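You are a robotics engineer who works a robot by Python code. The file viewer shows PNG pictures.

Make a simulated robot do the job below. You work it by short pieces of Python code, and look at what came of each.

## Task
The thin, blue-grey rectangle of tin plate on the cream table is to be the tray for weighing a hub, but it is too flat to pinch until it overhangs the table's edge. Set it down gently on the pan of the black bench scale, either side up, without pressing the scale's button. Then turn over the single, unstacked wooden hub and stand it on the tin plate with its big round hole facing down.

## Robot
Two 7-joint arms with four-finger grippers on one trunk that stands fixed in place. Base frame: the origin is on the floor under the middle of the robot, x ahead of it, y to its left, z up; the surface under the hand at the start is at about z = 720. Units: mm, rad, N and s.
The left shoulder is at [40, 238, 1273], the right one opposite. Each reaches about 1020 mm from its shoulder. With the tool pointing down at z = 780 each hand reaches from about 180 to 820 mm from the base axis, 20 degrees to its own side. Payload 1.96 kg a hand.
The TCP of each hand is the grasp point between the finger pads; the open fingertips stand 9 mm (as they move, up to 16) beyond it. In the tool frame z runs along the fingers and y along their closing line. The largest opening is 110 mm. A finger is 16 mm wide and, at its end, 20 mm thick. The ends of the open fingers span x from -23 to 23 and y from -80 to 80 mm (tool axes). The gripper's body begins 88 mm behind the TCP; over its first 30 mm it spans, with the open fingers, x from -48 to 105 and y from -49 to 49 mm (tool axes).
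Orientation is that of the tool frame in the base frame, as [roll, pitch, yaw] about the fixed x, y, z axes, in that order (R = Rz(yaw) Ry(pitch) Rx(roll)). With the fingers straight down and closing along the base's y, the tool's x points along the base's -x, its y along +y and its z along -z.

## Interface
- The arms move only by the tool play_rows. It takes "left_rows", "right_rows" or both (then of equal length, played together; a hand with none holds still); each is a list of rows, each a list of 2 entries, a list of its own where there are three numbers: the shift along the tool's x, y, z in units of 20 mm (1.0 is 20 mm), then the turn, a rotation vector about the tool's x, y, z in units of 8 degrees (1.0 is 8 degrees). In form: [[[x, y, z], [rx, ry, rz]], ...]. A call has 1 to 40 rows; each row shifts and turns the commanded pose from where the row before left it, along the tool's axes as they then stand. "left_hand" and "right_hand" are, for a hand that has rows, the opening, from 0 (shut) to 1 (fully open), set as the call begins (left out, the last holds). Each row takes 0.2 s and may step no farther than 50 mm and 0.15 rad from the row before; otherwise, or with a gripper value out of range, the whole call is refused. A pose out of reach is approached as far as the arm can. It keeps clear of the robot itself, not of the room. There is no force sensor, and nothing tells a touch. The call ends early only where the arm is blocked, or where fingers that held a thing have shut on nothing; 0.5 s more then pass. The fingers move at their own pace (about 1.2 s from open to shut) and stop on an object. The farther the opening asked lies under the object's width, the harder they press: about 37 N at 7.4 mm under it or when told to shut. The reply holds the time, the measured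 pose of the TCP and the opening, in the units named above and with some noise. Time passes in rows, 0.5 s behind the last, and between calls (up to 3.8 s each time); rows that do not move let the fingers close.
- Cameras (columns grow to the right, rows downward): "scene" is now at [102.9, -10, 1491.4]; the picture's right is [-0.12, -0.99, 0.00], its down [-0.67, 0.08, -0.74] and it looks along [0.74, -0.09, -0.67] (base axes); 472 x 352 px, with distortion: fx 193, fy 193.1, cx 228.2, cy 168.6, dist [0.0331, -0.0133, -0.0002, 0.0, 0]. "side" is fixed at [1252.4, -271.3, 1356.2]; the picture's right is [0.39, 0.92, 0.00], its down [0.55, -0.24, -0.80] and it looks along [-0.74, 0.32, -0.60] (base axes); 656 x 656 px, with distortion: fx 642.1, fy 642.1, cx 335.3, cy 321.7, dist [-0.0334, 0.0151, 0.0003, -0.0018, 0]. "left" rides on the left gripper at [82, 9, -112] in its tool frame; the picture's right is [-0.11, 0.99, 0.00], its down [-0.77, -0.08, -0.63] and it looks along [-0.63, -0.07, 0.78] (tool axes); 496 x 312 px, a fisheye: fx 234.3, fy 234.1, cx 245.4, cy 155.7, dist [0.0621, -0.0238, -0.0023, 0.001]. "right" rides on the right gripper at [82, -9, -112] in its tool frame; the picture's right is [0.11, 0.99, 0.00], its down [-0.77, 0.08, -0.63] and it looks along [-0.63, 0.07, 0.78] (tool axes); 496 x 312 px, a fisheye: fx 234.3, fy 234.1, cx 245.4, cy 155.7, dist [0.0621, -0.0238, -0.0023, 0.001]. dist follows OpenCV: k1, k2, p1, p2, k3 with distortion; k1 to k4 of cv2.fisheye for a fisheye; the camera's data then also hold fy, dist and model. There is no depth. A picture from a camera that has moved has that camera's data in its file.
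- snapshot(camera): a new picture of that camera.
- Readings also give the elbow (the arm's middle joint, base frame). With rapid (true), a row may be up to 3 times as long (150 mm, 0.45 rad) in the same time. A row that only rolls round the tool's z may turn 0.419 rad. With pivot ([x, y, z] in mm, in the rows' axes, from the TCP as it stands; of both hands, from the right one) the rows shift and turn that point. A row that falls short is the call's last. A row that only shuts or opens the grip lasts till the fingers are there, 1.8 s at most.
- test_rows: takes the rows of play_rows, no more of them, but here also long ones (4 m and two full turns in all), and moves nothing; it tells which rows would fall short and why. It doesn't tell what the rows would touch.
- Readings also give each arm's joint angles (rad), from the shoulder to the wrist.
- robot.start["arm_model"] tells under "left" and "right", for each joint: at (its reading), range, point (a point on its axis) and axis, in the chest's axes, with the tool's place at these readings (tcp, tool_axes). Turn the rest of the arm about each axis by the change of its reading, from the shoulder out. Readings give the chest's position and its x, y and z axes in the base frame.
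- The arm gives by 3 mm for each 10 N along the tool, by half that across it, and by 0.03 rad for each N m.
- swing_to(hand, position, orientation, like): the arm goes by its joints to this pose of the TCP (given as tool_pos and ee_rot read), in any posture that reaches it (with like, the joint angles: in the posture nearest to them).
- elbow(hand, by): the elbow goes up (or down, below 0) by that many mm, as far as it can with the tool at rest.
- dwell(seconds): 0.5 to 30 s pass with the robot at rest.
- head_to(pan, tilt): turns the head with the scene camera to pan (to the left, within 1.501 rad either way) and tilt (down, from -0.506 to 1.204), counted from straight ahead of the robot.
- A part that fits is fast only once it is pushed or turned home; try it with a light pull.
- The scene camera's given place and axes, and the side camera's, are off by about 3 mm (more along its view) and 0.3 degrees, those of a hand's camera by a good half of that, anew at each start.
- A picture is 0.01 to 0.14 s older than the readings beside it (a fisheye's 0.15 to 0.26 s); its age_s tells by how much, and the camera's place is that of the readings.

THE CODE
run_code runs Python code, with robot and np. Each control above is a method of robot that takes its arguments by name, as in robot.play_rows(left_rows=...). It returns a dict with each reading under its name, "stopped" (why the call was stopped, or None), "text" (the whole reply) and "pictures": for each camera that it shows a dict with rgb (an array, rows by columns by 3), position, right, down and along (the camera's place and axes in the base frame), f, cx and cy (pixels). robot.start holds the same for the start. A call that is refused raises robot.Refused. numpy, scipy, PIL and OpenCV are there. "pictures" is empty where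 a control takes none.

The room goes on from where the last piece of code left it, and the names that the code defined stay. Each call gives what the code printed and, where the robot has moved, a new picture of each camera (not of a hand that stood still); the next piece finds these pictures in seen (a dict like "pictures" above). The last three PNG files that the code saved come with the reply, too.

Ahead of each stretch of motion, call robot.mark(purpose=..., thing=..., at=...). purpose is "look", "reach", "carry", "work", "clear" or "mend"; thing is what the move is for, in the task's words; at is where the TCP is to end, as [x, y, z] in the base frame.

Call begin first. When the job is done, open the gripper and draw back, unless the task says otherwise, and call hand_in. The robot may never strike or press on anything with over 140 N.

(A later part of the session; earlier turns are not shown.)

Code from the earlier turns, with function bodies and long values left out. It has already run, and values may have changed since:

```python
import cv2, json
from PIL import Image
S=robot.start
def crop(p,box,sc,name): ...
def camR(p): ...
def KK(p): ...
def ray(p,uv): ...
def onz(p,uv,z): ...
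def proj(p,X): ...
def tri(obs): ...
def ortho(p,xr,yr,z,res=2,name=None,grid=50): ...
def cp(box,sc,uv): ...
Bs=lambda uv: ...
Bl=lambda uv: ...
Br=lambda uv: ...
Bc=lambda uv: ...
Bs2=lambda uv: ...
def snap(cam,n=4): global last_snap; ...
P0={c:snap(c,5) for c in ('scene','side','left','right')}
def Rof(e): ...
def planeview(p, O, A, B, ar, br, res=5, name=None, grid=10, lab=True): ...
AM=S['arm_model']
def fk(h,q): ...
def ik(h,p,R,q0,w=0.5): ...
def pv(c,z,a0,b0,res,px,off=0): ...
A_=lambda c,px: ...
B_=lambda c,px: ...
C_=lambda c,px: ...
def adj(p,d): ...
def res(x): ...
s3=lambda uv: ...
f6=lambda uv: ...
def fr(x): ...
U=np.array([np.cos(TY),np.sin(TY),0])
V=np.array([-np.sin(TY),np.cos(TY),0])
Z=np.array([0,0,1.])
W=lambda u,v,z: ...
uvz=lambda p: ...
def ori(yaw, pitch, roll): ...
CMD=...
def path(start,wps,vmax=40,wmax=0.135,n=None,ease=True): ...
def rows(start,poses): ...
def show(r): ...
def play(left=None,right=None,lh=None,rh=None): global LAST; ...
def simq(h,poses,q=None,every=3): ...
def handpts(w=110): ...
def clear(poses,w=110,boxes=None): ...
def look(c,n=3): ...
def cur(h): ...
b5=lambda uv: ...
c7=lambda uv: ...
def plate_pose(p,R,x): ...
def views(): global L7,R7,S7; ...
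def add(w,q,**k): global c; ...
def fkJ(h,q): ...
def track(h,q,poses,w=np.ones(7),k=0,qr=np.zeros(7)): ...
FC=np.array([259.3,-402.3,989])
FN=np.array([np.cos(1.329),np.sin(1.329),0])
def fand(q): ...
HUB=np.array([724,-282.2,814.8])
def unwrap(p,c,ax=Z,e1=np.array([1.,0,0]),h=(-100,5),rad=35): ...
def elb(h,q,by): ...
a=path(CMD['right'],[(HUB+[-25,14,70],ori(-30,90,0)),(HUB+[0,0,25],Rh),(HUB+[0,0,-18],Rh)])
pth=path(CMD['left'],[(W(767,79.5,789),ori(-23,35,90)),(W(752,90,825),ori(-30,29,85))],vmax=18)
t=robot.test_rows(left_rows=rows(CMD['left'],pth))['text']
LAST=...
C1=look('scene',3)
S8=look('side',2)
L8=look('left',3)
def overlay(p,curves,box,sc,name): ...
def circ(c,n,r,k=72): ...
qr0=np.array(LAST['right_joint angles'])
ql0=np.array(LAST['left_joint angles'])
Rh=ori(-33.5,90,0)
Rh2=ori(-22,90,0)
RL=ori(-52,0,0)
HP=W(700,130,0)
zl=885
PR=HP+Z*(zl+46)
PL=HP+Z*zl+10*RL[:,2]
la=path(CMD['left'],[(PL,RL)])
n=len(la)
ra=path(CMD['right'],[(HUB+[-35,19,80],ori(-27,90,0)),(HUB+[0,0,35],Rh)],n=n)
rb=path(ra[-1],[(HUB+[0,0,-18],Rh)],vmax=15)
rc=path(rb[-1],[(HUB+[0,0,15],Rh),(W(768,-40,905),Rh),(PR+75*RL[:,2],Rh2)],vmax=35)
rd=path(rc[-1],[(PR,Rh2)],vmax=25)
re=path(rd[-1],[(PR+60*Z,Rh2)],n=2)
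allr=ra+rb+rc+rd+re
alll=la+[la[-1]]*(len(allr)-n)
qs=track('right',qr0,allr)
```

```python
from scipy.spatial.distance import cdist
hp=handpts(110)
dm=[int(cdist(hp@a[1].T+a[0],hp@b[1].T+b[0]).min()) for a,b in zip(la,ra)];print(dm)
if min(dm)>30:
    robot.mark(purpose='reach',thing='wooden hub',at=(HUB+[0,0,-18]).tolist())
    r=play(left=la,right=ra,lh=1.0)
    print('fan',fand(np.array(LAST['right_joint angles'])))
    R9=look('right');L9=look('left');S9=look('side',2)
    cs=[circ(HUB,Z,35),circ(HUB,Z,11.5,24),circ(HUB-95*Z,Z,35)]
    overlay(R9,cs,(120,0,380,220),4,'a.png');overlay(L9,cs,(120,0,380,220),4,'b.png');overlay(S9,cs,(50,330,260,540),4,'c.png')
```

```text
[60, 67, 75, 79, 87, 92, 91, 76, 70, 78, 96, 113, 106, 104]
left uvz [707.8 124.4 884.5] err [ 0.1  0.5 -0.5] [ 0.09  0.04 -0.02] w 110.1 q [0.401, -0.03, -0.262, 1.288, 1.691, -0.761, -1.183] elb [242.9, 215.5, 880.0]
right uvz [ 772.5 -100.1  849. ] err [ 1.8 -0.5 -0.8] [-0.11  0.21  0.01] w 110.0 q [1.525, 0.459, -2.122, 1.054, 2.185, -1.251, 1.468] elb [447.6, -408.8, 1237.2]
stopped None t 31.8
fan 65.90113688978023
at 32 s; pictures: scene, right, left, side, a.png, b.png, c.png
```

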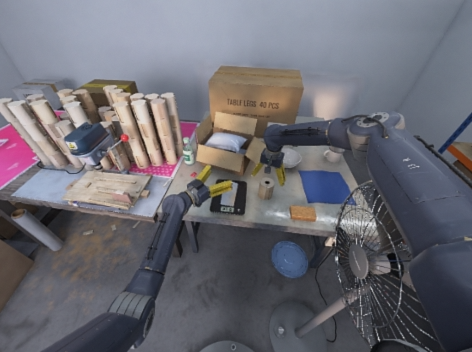

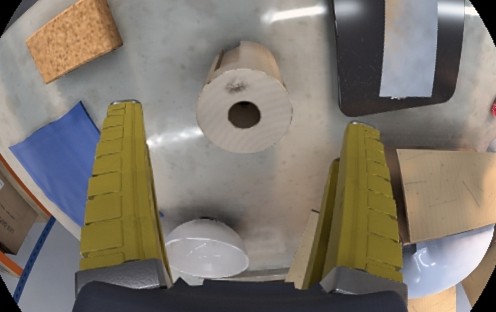

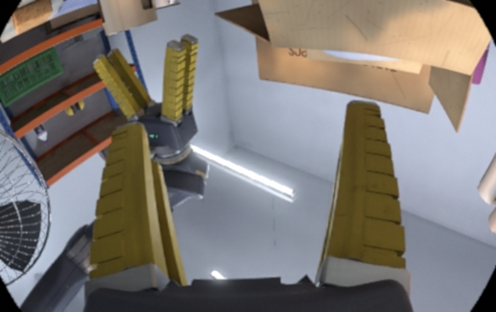

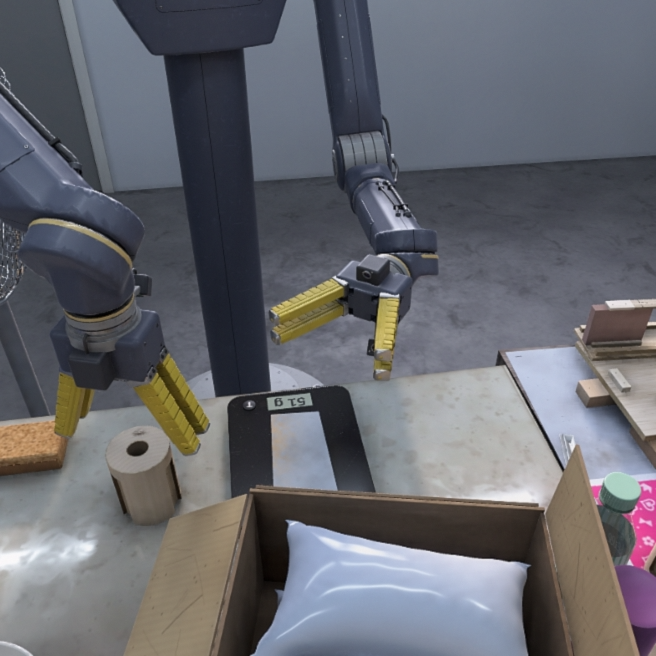

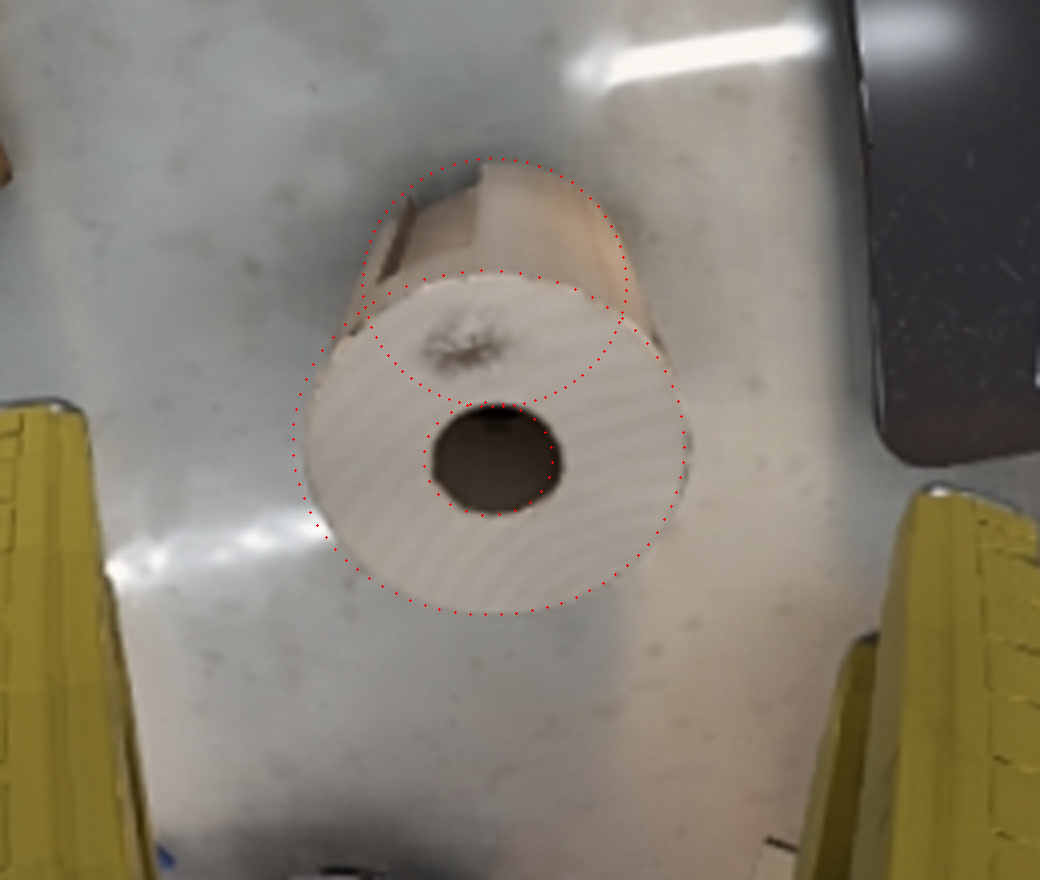

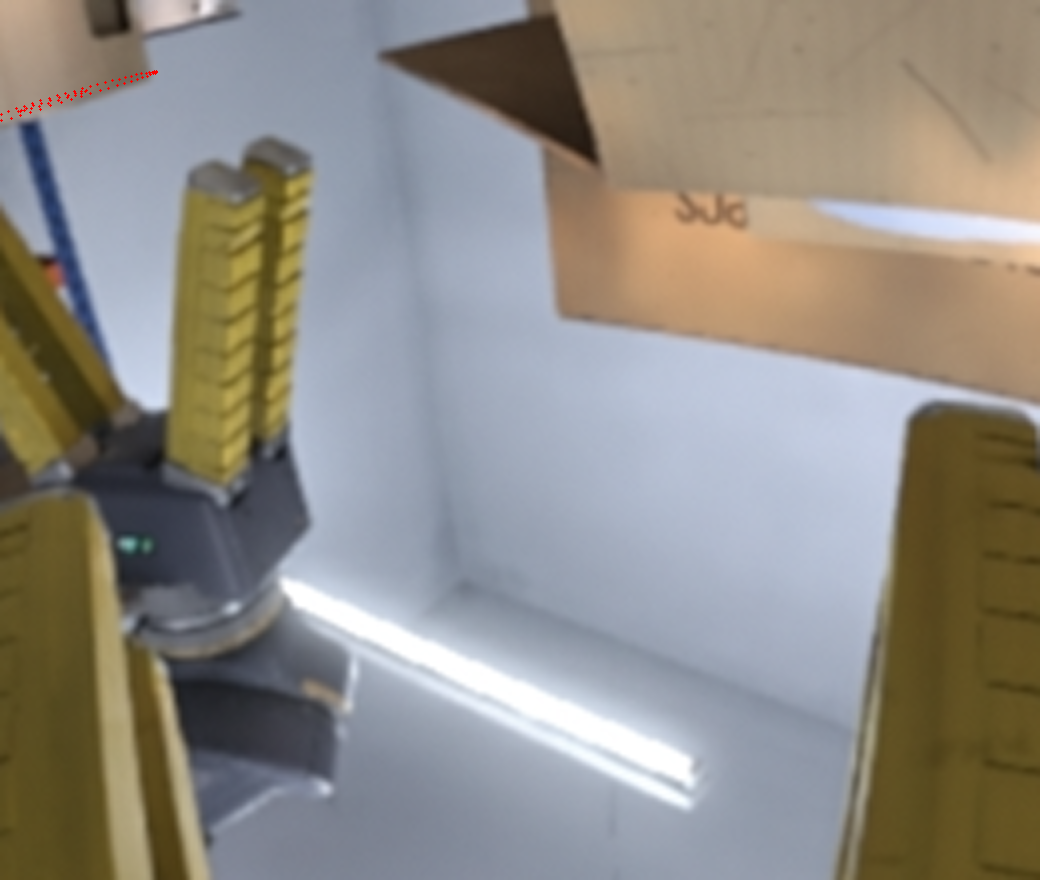

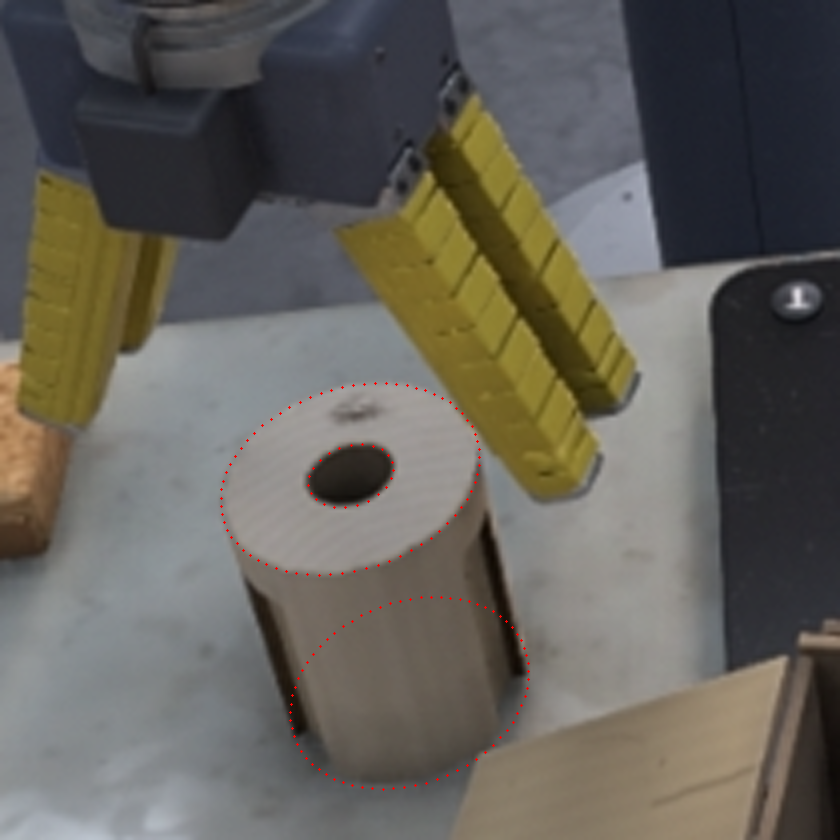

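```python
C2=look('scene',3)
for nm,a,b,bx in(('scene',P0['scene'],C2,(335,235,385,300)),('side',P0['side'],S9,(0,270,30,400))):
    f=lambda p:cv2.cvtColor(p['rgb'][bx[1]:bx[3],bx[0]:bx[2]],cv2.COLOR_RGB2GRAY).astype(np.float32)
    print(nm,cv2.findTransformECC(f(a),f(b),np.eye(2,3,dtype=np.float32),cv2.MOTION_TRANSLATION))
def track2(h,q,poses,k=0.32):
    lo,hi=np.array(AM[h]['range']).T;m=0.1*(hi-lo);out=[];q=np.array(q)
    for ps in poses:
        q=track(h,q,[ps],k=k,qr=np.clip(q,lo+m,hi-m))[-1];out.append(q)
    return np.array(out)
print(track2('right',qr0,ra)[-1].round(2))
qr1=np.array(LAST['right_joint angles'])
X,e=tri([(R9,cp((120,0),4,(498,459))),(S9,cp((50,330),4,(350,475)))]);print(X,e,onz(R9,cp((120,0),4,(498,459)),814.8))
for yaw in(-33.5,26.5):
  for tau in(0,8,10,12,14):
    Rt=ori(yaw,90+tau,0);g=HUB+[0,0,-18]
    b=path(CMD['right'],[(HUB+[0,0,12],Rt),(g,Rt)],vmax=14,wmax=0.1 if yaw<0 else .135);b+= [b[-1]]*4
    qs=track2('right',qr1,b);print(yaw,tau,[int(fand(q)) for q in qs],qs[-1].round(2),uvz(fk('right',qs[-1])[2][3]),clear(b).get('box'))
crop(L9,(0,100,220,312),4,'a.png')
```

```text
scene (0.9566515192004601, array([[ 1.        ,  0.        , -0.03633721],
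       [ 0.        ,  1.        , -0.03031555]], dtype=float32))
side (0.9704810193777513, array([[ 1.        ,  0.        , -0.12993985],
       [ 0.        ,  1.        ,  0.09751995]], dtype=float32))
[ 1.52  0.47 -2.1   1.06  2.17 -1.26  1.48]
[ 724.4 -281.4  815. ] [array([-1.3,  0.5]), array([ 1. , -0.1])] [ 724.58951888 -280.44397952  814.8       ]
-33.5 0 [63, 59, 52, 45, 41, 39, 38, 38, 38, 38] [ 1.41  0.43 -2.06  0.96  2.12 -1.22  1.42] [ 528.8 -279.3 1193.6] (18.9, 5, [-48, 49, -88])
-33.5 8 [61, 51, 42, 36, 32, 30, 30, 29, 29, 28] [ 1.36  0.39 -1.98  0.76  2.32 -1.4   1.29] [ 526.8 -257.9 1172.6] (12.8, 9, [-48, 49, -88])
-33.5 10 [62, 54, 44, 37, 33, 30, 29, 28, 27, 26, 26] [ 1.34  0.37 -1.92  0.69  2.34 -1.47  1.27] [ 525.1 -250.9 1163.5] (13.0, 10, [-48, 49, -88])
-33.5 12 [62, 54, 43, 37, 33, 32, 31, 30, 29, 28, 27] [ 1.31  0.35 -1.87  0.62  2.36 -1.54  1.25] [ 523.3 -241.2 1154.6] (13.7, 5, [-48, 49, -88])
-33.5 14 [62, 54, 44, 38, 37, 37, 38, 37, 36, 35, 35] [ 1.29  0.32 -1.81  0.52  2.38 -1.61  1.22] [ 521.1 -227.8 1145.8] (14.6, 5, [-48, 49, -88])
26.5 0 [64, 62, 59, 57, 54, 52, 49, 46, 41, 35, 29, 25, 23, 23, 23, 23, 23] [ 1.36  0.46 -1.92  0.96  2.03 -1.3   0.41] [ 524.3 -287.7 1177.2] (32.6, 0, [-23, 77, 12])
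26.5 8 [64, 61, 58, 55, 52, 49, 46, 44, 41, 37, 34, 33, 33, 33, 33, 33, 33] [ 1.35  0.35 -1.93  0.76  2.17 -1.5   0.38] [ 526.4 -241.8 1166.7] (31.9, 16, [-48, 0, -88])
26.5 10 [64, 61, 57, 54, 51, 49, 47, 45, 43, 41, 40, 41, 41, 41, 41, 41, 41] [ 1.34  0.32 -1.93  0.69  2.2  -1.55  0.37] [ 525.8 -227.9 1162.7] (29.8, 16, [-48, 0, -88])
26.5 12 [64, 61, 57, 54, 51, 49, 47, 47, 47, 48, 48, 50, 51, 51, 51, 51, 51] [ 1.33  0.28 -1.93  0.62  2.24 -1.6   0.35] [ 524.5 -212.3 1157.8] (27.7, 11, [-48, 0, -88])
26.5 14 [64, 60, 57, 53, 51, 49, 49, 50, 53, 56, 59, 62, 64, 64, 64, 64, 64] [ 1.32  0.24 -1.93  0.53  2.27 -1.66  0.33] [ 522.  -194.  1151.6] (25.7, 11, [-48, 0, -88])
at 32 s; pictures: a.png
```

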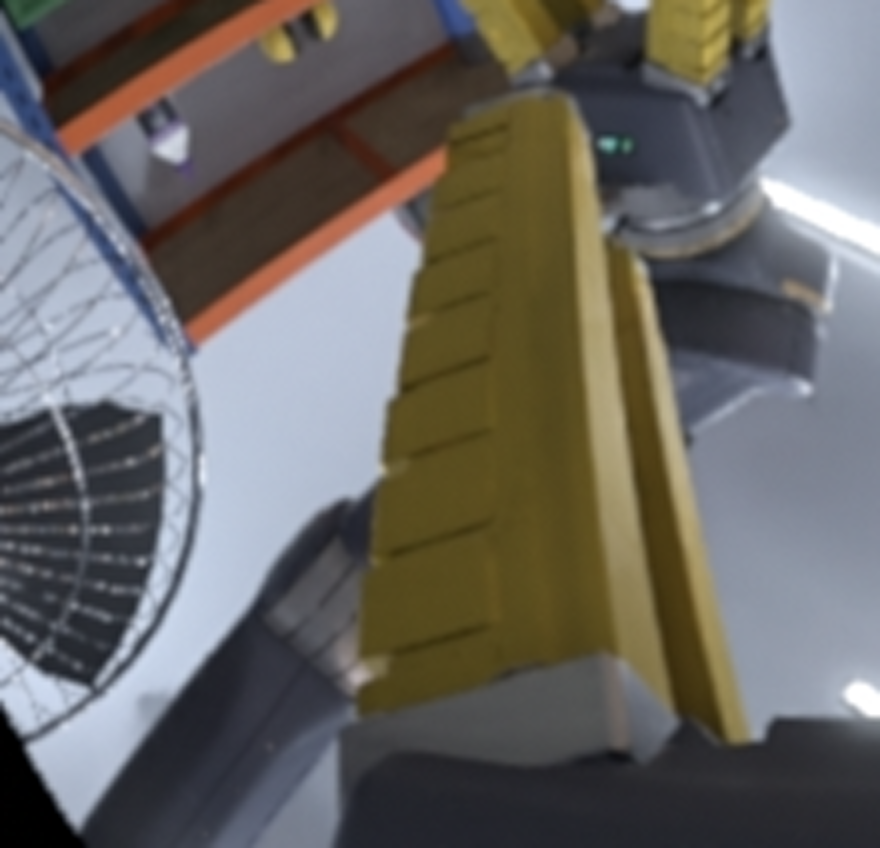

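```python
HUB=np.array([724.4,-281.2,814.8])
q1=elb('right',qr1,40);G=(HUB+[0,0,-17],Rh)
b=path(CMD['right'],[G],n=3);qs=track2('right',q1,b+[G]*4);print(q1.round(2),[int(fand(q)) for q in qs])
LAST=robot.elbow(hand='right',by=40);show(LAST);print(fand(np.array(LAST['right_joint angles'])))
if fand(np.array(LAST['right_joint angles']))>90:
    r=play(right=b);print('fan',fand(np.array(LAST['right_joint angles'])))
R9=look('right');L9=look('left');S9=look('side',2)
crop(L9,(0,0,260,312),3,'a.png');crop(S9,(50,350,260,560),4,'c.png')
p,R=cur('right');planeview(R9,[p[0],p[1],814.8],R[:,1],-R[:,0],(-70,70),(-50,50),6,'b.png');
```

```text
[ 1.64  0.36 -2.46  1.05  2.44 -1.05  1.31] [88, 72, 63, 59, 56, 53, 51]
left uvz [708.1 123.9 884.6] err [ 0.2  0.  -0.4] [ 0.22 -0.02 -0.08] w 110.1 q [0.403, -0.03, -0.262, 1.288, 1.691, -0.761, -1.185] elb [241.4, 215.9, 881.1]
right uvz [ 772.6 -100.5  849.5] err [ 1.8 -1.  -0.3] [-0.08  0.05  0.01] w 110.0 q [1.632, 0.38, -2.419, 1.059, 2.398, -1.07, 1.337] elb [459.4, -382.4, 1274.0]
stopped None t 32.9
96.12691574306366
left uvz [708.  124.2 884.5] err [ 0.2  0.3 -0.5] [ 0.1  -0.01 -0.02] w 110.1 q [0.403, -0.03, -0.262, 1.288, 1.691, -0.761, -1.185] elb [241.4, 215.9, 881.1]
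right uvz [769.1 -97.2 797.2] err [-1.2  2.1 -0.6] [-0.09  0.13  0.01] w 110.0 q [1.463, 0.405, -2.19, 0.963, 2.211, -1.15, 1.389] elb [454.0, -385.6, 1207.3]
stopped None t 33.9
fan 53.14263388234321
at 34 s; pictures: scene, right, left, side, a.png, c.png, b.png
```

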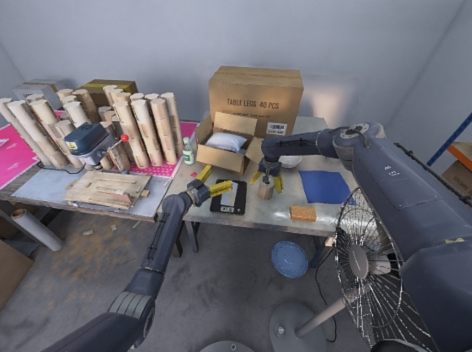

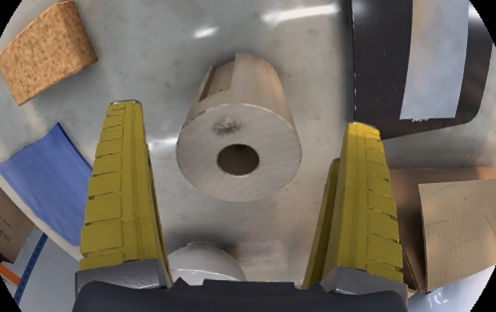

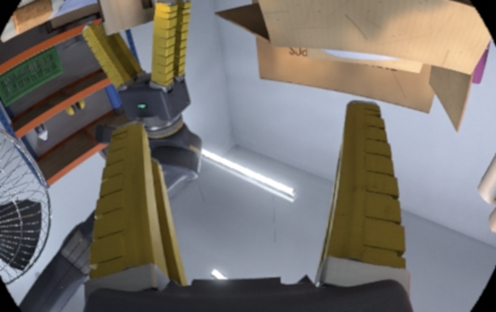

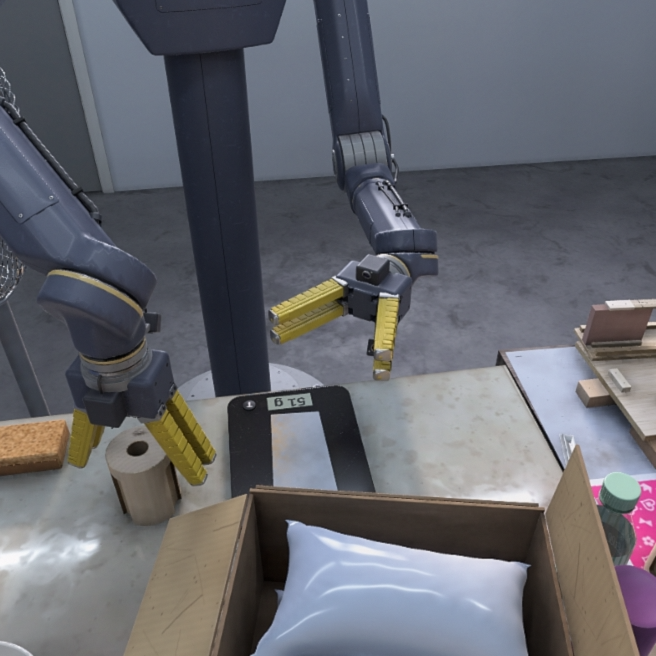

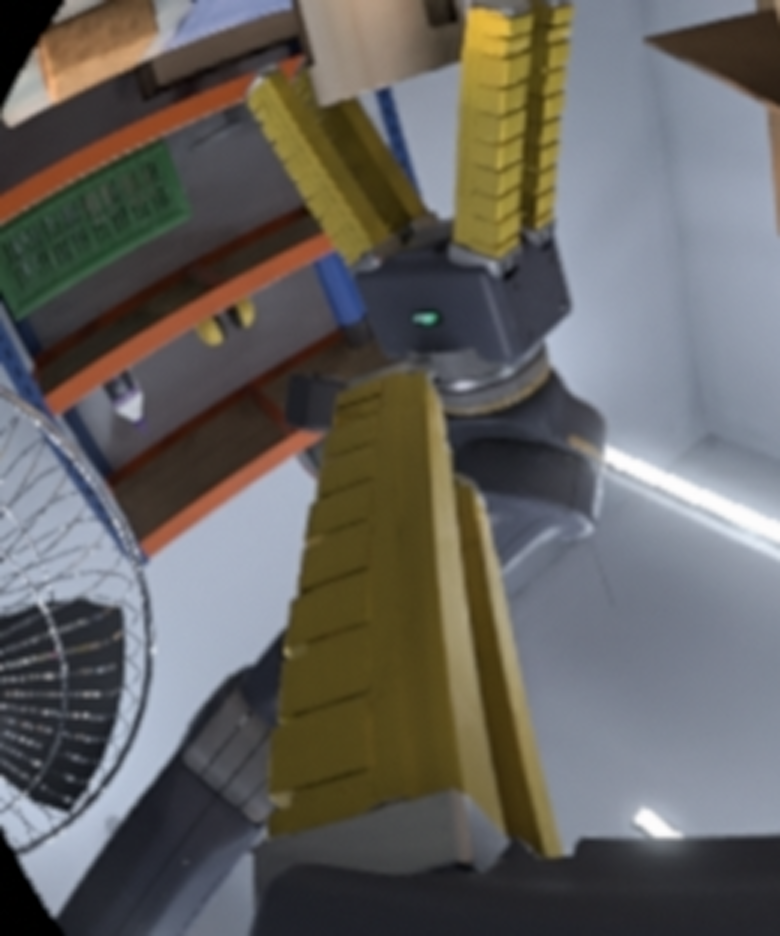

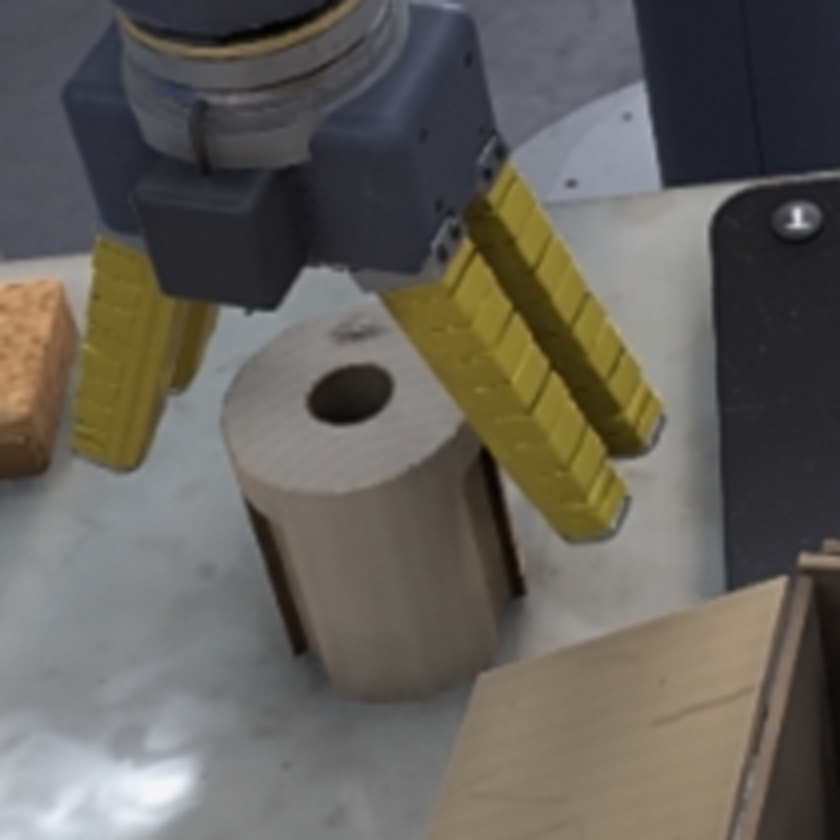

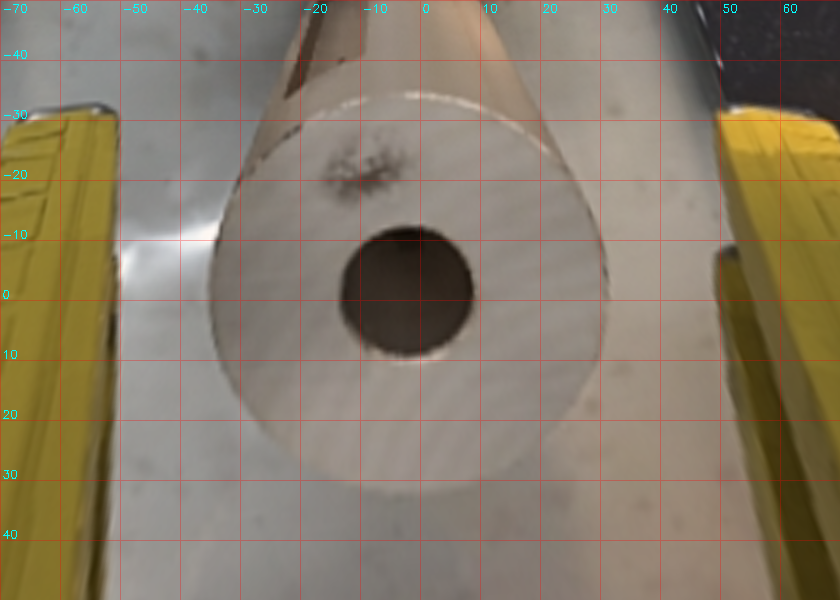

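```python
r=play(right=[CMD['right']],rh=0.45);print('fan',fand(np.array(LAST['right_joint angles'])))
R9=look('right');L9=look('left');S9=look('side',2)
crop(L9,(0,0,260,312),3,'a.png');crop(S9,(50,350,260,560),4,'c.png');crop(R9,(80,20,420,312),3,'b.png')
```

```text
left uvz [708.  124.2 884.6] err [ 0.2  0.3 -0.4] [ 0.1  -0.01 -0.08] w 110.1 q [0.403, -0.03, -0.262, 1.288, 1.691, -0.761, -1.185] elb [241.4, 215.9, 881.1]
right uvz [769.2 -97.5 797.5] err [-1.1  1.8 -0.3] [-0.11  0.21  0.01] w 63.6 q [1.463, 0.405, -2.19, 0.963, 2.213, -1.15, 1.388] elb [454.0, -385.6, 1207.3]
stopped None t 35.0
fan 53.14263388234321
at 35 s; pictures: scene, right, side, a.png, c.png, b.png
```

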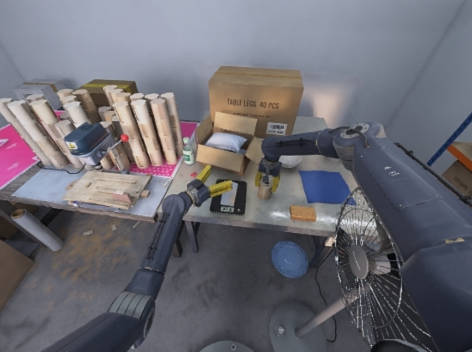

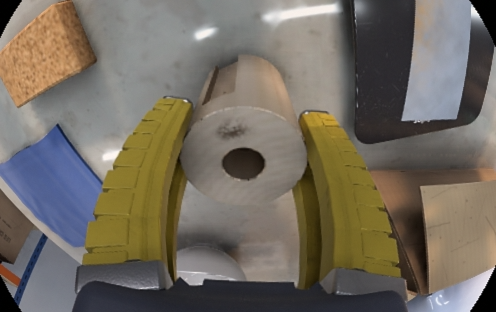

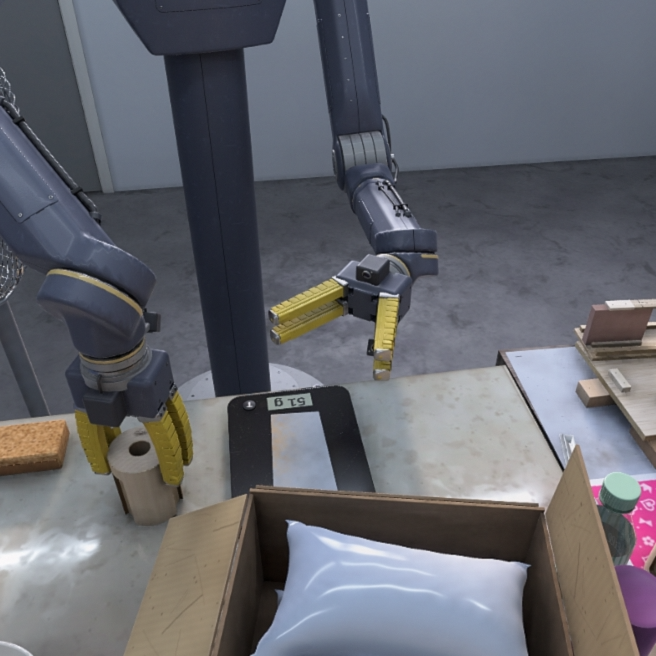

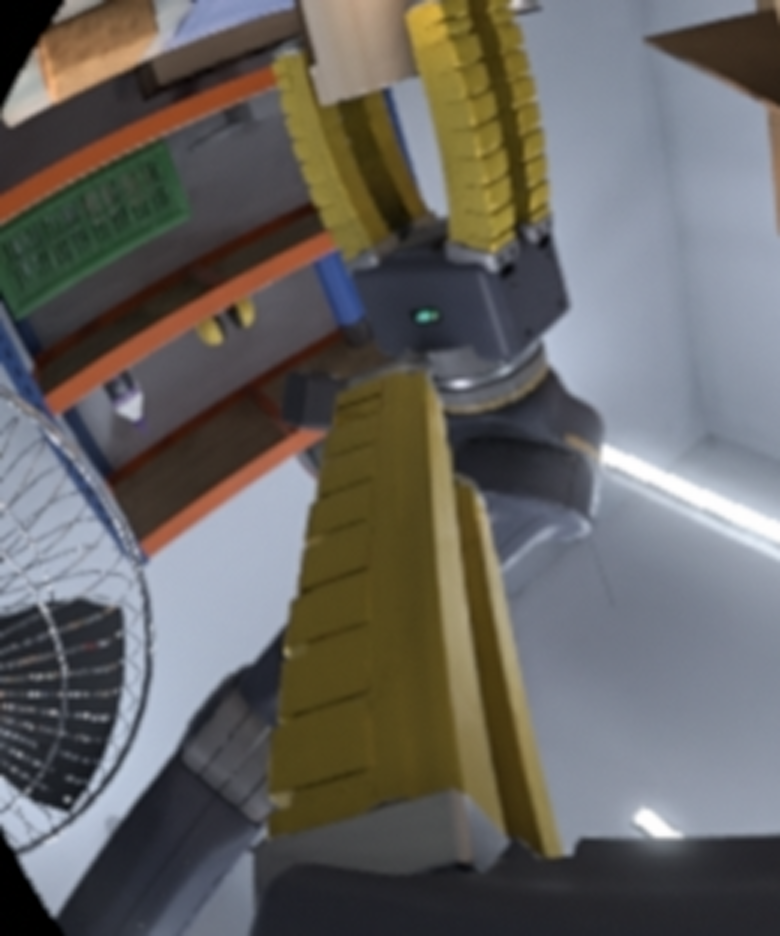

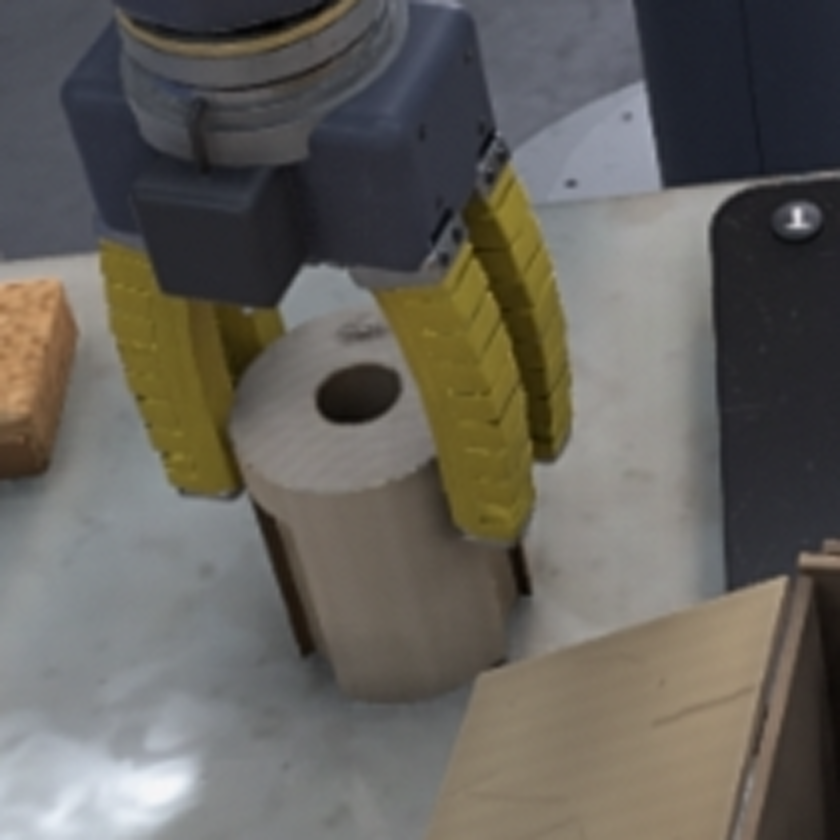

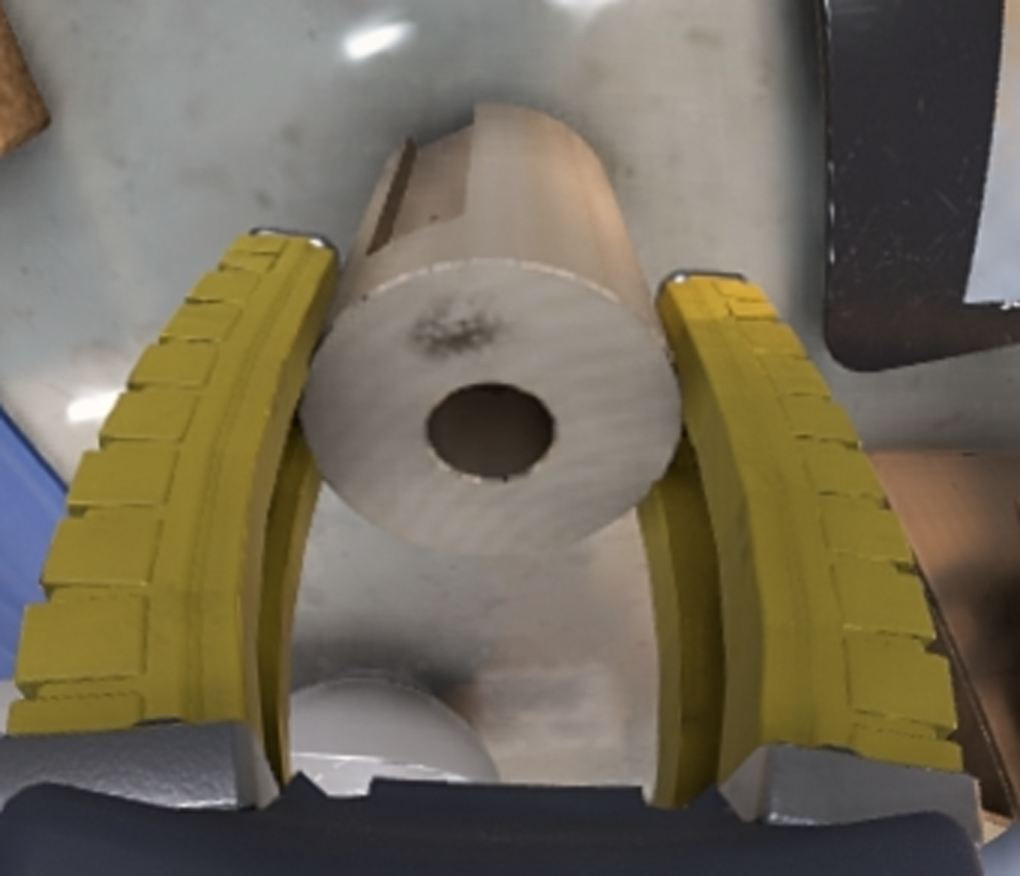

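```python
qr2=np.array(LAST['right_joint angles'])
PR=HP+Z*(zl+47)
rc=path(CMD['right'],[(HUB+[0,5,15],Rh),(W(768,-35,900),Rh),(PR+70*RL[:,2],Rh2)],vmax=33)
rd=path(rc[-1],[(PR,Rh2)],vmax=25)
print([int(fand(q)) for q in track2('right',qr2,rc+rd,0.8)]);print([int(fand(q)) for q in track('right',qr2,rc+rd,k=0.2,qr=np.array(S['right_joint angles']))])
lp=hp@RL.T+PL;print([int(np.linalg.norm((lp-p)[:,:2],axis=1).min()-35) for p,_ in rc+rd],clear(rc,64))
t=robot.test_rows(right_rows=rows(CMD['right'],rc+rd))['text'];print(t)
if 'every row' in t:
    robot.mark(purpose='carry',thing='wooden hub',at=PR.tolist())
    r=play(right=rc);print('fan',fand(np.array(LAST['right_joint angles'])))
    R9=look('right');L9=look('left');S9=look('side',2)
    p,R=cur('right');top=p-17.3*R[:,2]
    cs=[circ(top,R[:,2],34.7),circ(top+95*R[:,2],R[:,2],34.7)]
    overlay(R9,cs,(60,0,420,260),3,'a.png');overlay(L9,cs,(60,0,420,312),3,'b.png');overlay(S9,cs,(180,200,450,450),4,'c.png')
```

```text
[51, 57, 67, 75, 83, 91, 99, 107, 112, 115, 116, 118, 121, 124, 125]
[48, 51, 58, 63, 69, 74, 82, 90, 97, 100, 100, 100, 102, 104, 105]
[149, 145, 133, 117, 98, 78, 63, 54, 54, 55, 51, 45, 39, 35, 33] {'table': (75.7, 0, [-23, -54, 12]), 'scale': (69.7, 0, [23, 54, 12]), 'box': (25.0, 0, [-48, 49, -88])}
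every row is in reach
left uvz [708.  124.  884.6] err [ 0.2  0.1 -0.4] [ 0.27 -0.03  0.03] w 110.1 q [0.403, -0.03, -0.262, 1.288, 1.691, -0.761, -1.185] elb [241.4, 215.9, 881.1]
right uvz [766.3 -41.  895.5] err [ -19.8 -126.8  -36.5] [ -0.29   0.02 -11.67] w 50.8 q [1.593, 0.38, -2.115, 1.072, 2.234, -1.321, 1.574] elb [462.1, -378.7, 1264.2]
stopped stopped in row 5 (right hand): the held thing left the tool; the commanded pose is now the measured one t 36.3
clock: 36.3
left_tool_pos: [717.1, -49.7, 884.6]
left_ee_rot: [2.358, 1.566, 1.451]
left_width: 110.1
left_joint angles: [0.403, -0.03, -0.262, 1.288, 1.691, -0.761, -1.185]
left_elbow: [241.4, 215.9, 881.1]
right_tool_pos: [734.0, -223.9, 895.5]
right_ee_rot: [-3.137, 0.002, 2.554]
right_width: 50.8
right_joint angles: [1.593, 0.38, -2.115, 1.072, 2.234, -1.321, 1.574]
right_elbow: [462.1, -378.7, 1264.2]
right joints allow a turn about the tool's z of: [1.571, -4.712]
chest position: [-0.3, -1.2, 1273.2]
chest axes: [[1.0, 0.0, 0.0], [0.0, 1.0, 0.0], [0.0, 0.0, 1.0]]
head pan, tilt: [-0.12, 0.737]
stopped in row 5 (right hand): the held thing left the tool; the commanded pose is now the measured one
fan 87.36628514913282
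at 36 s; pictures: scene, right, side, a.png, b.png, c.png
```

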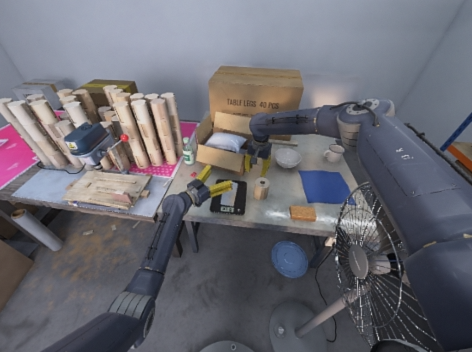

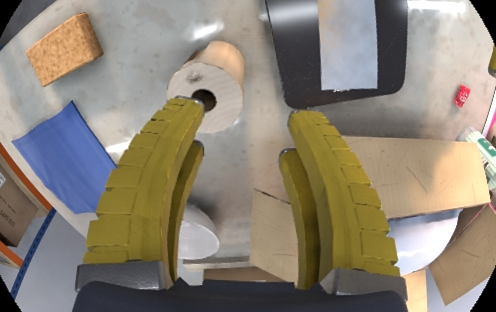

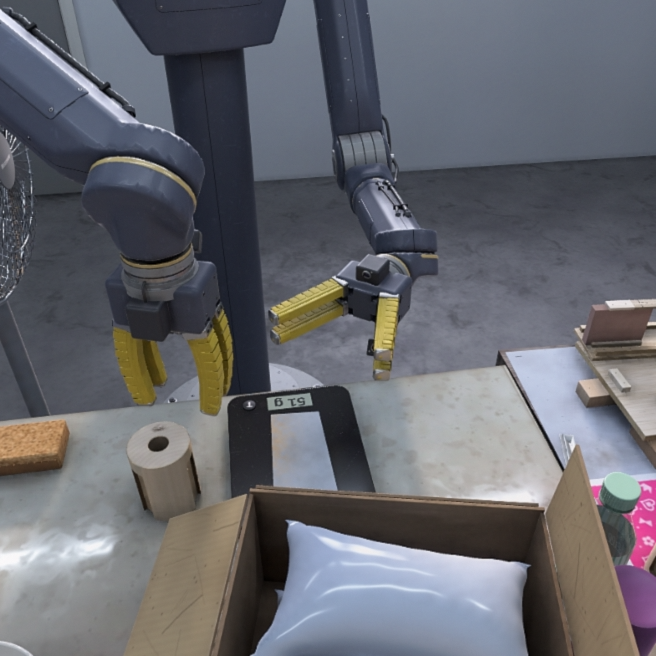

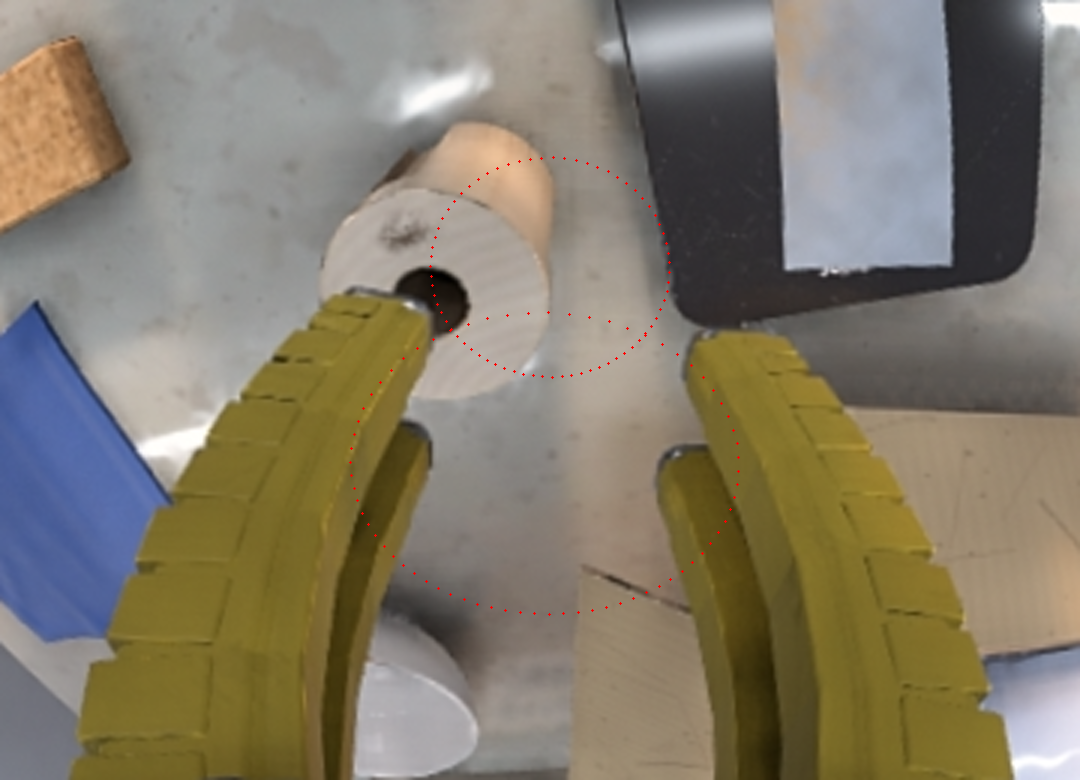

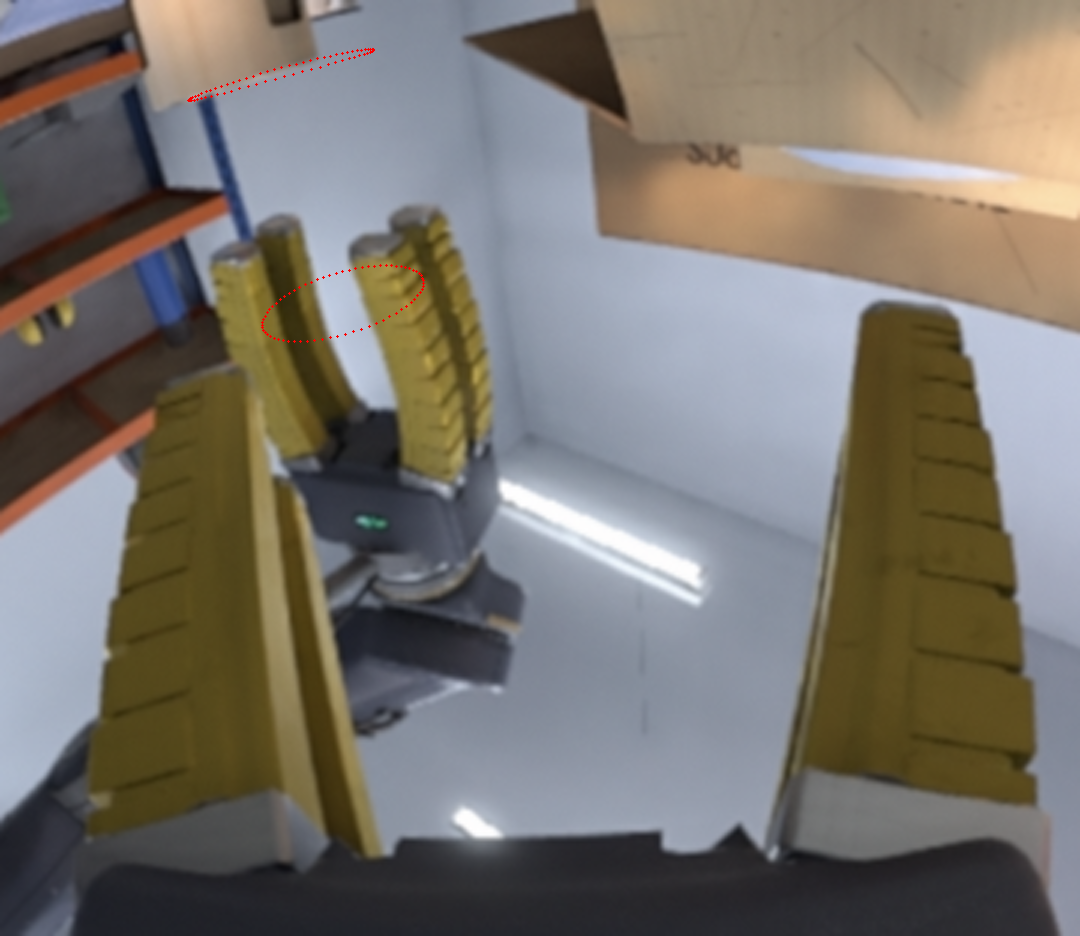

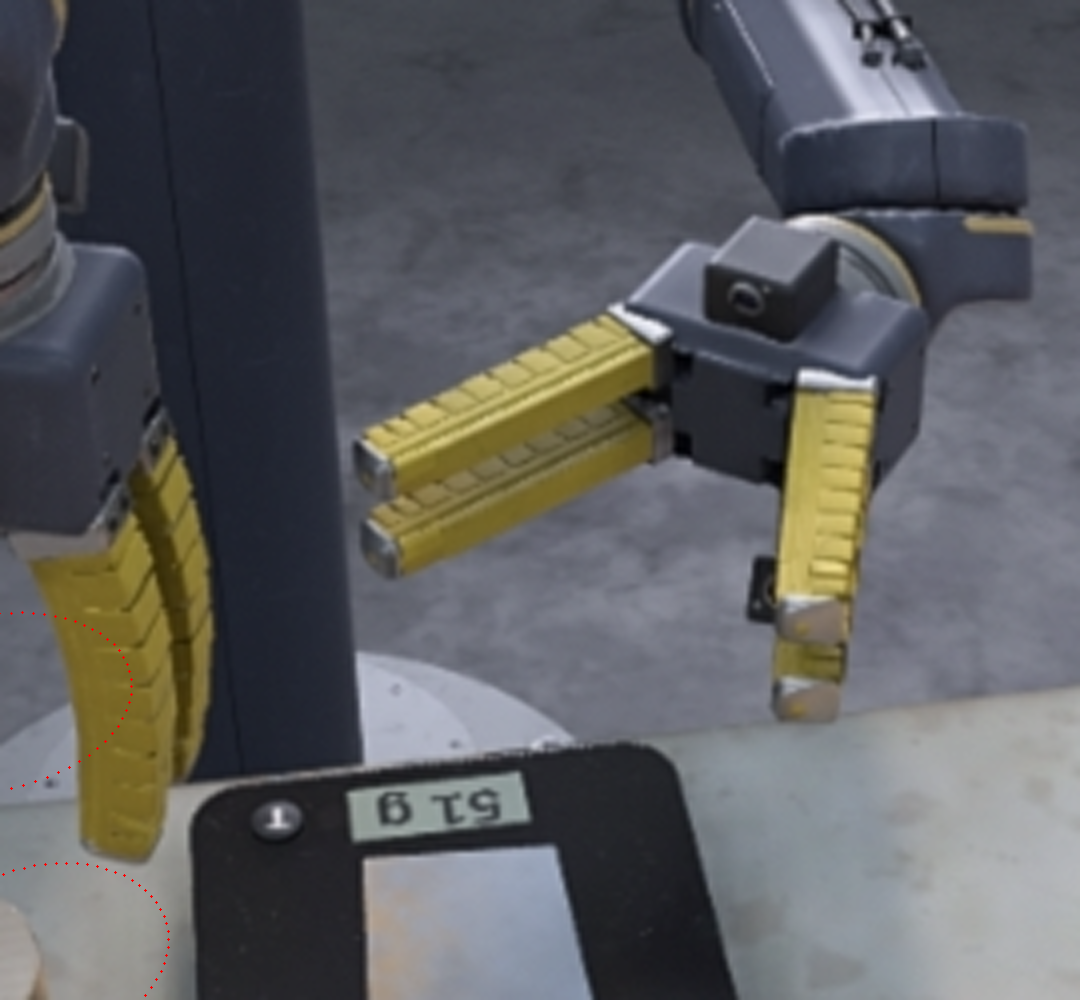

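```python
import os,glob
CMD['right']=cur('right')
print(sorted(os.listdir('.'))[-40:])
R9=look('right');L9=look('left');S9=look('side',2)
p,R=cur('right');print(uvz(R9['position']-R@[82,-8.5,-112.5]))
planeview(R9,p+22*R[:,0],R[:,1],R[:,2],(-70,70),(-110,50),6,'a.png')
crop(S9,(50,350,260,560),4,'c.png');crop(R9,(120,0,380,220),4,'b.png')
```

```text
['.link', '.mark', '.new', '.shown', 'a.png', 'b.png', 'c.png', 'now.json', 'pics', 'printed.txt']
[767.7 -39.4 895.1]
at 36 s; pictures: a.png, c.png, b.png
```

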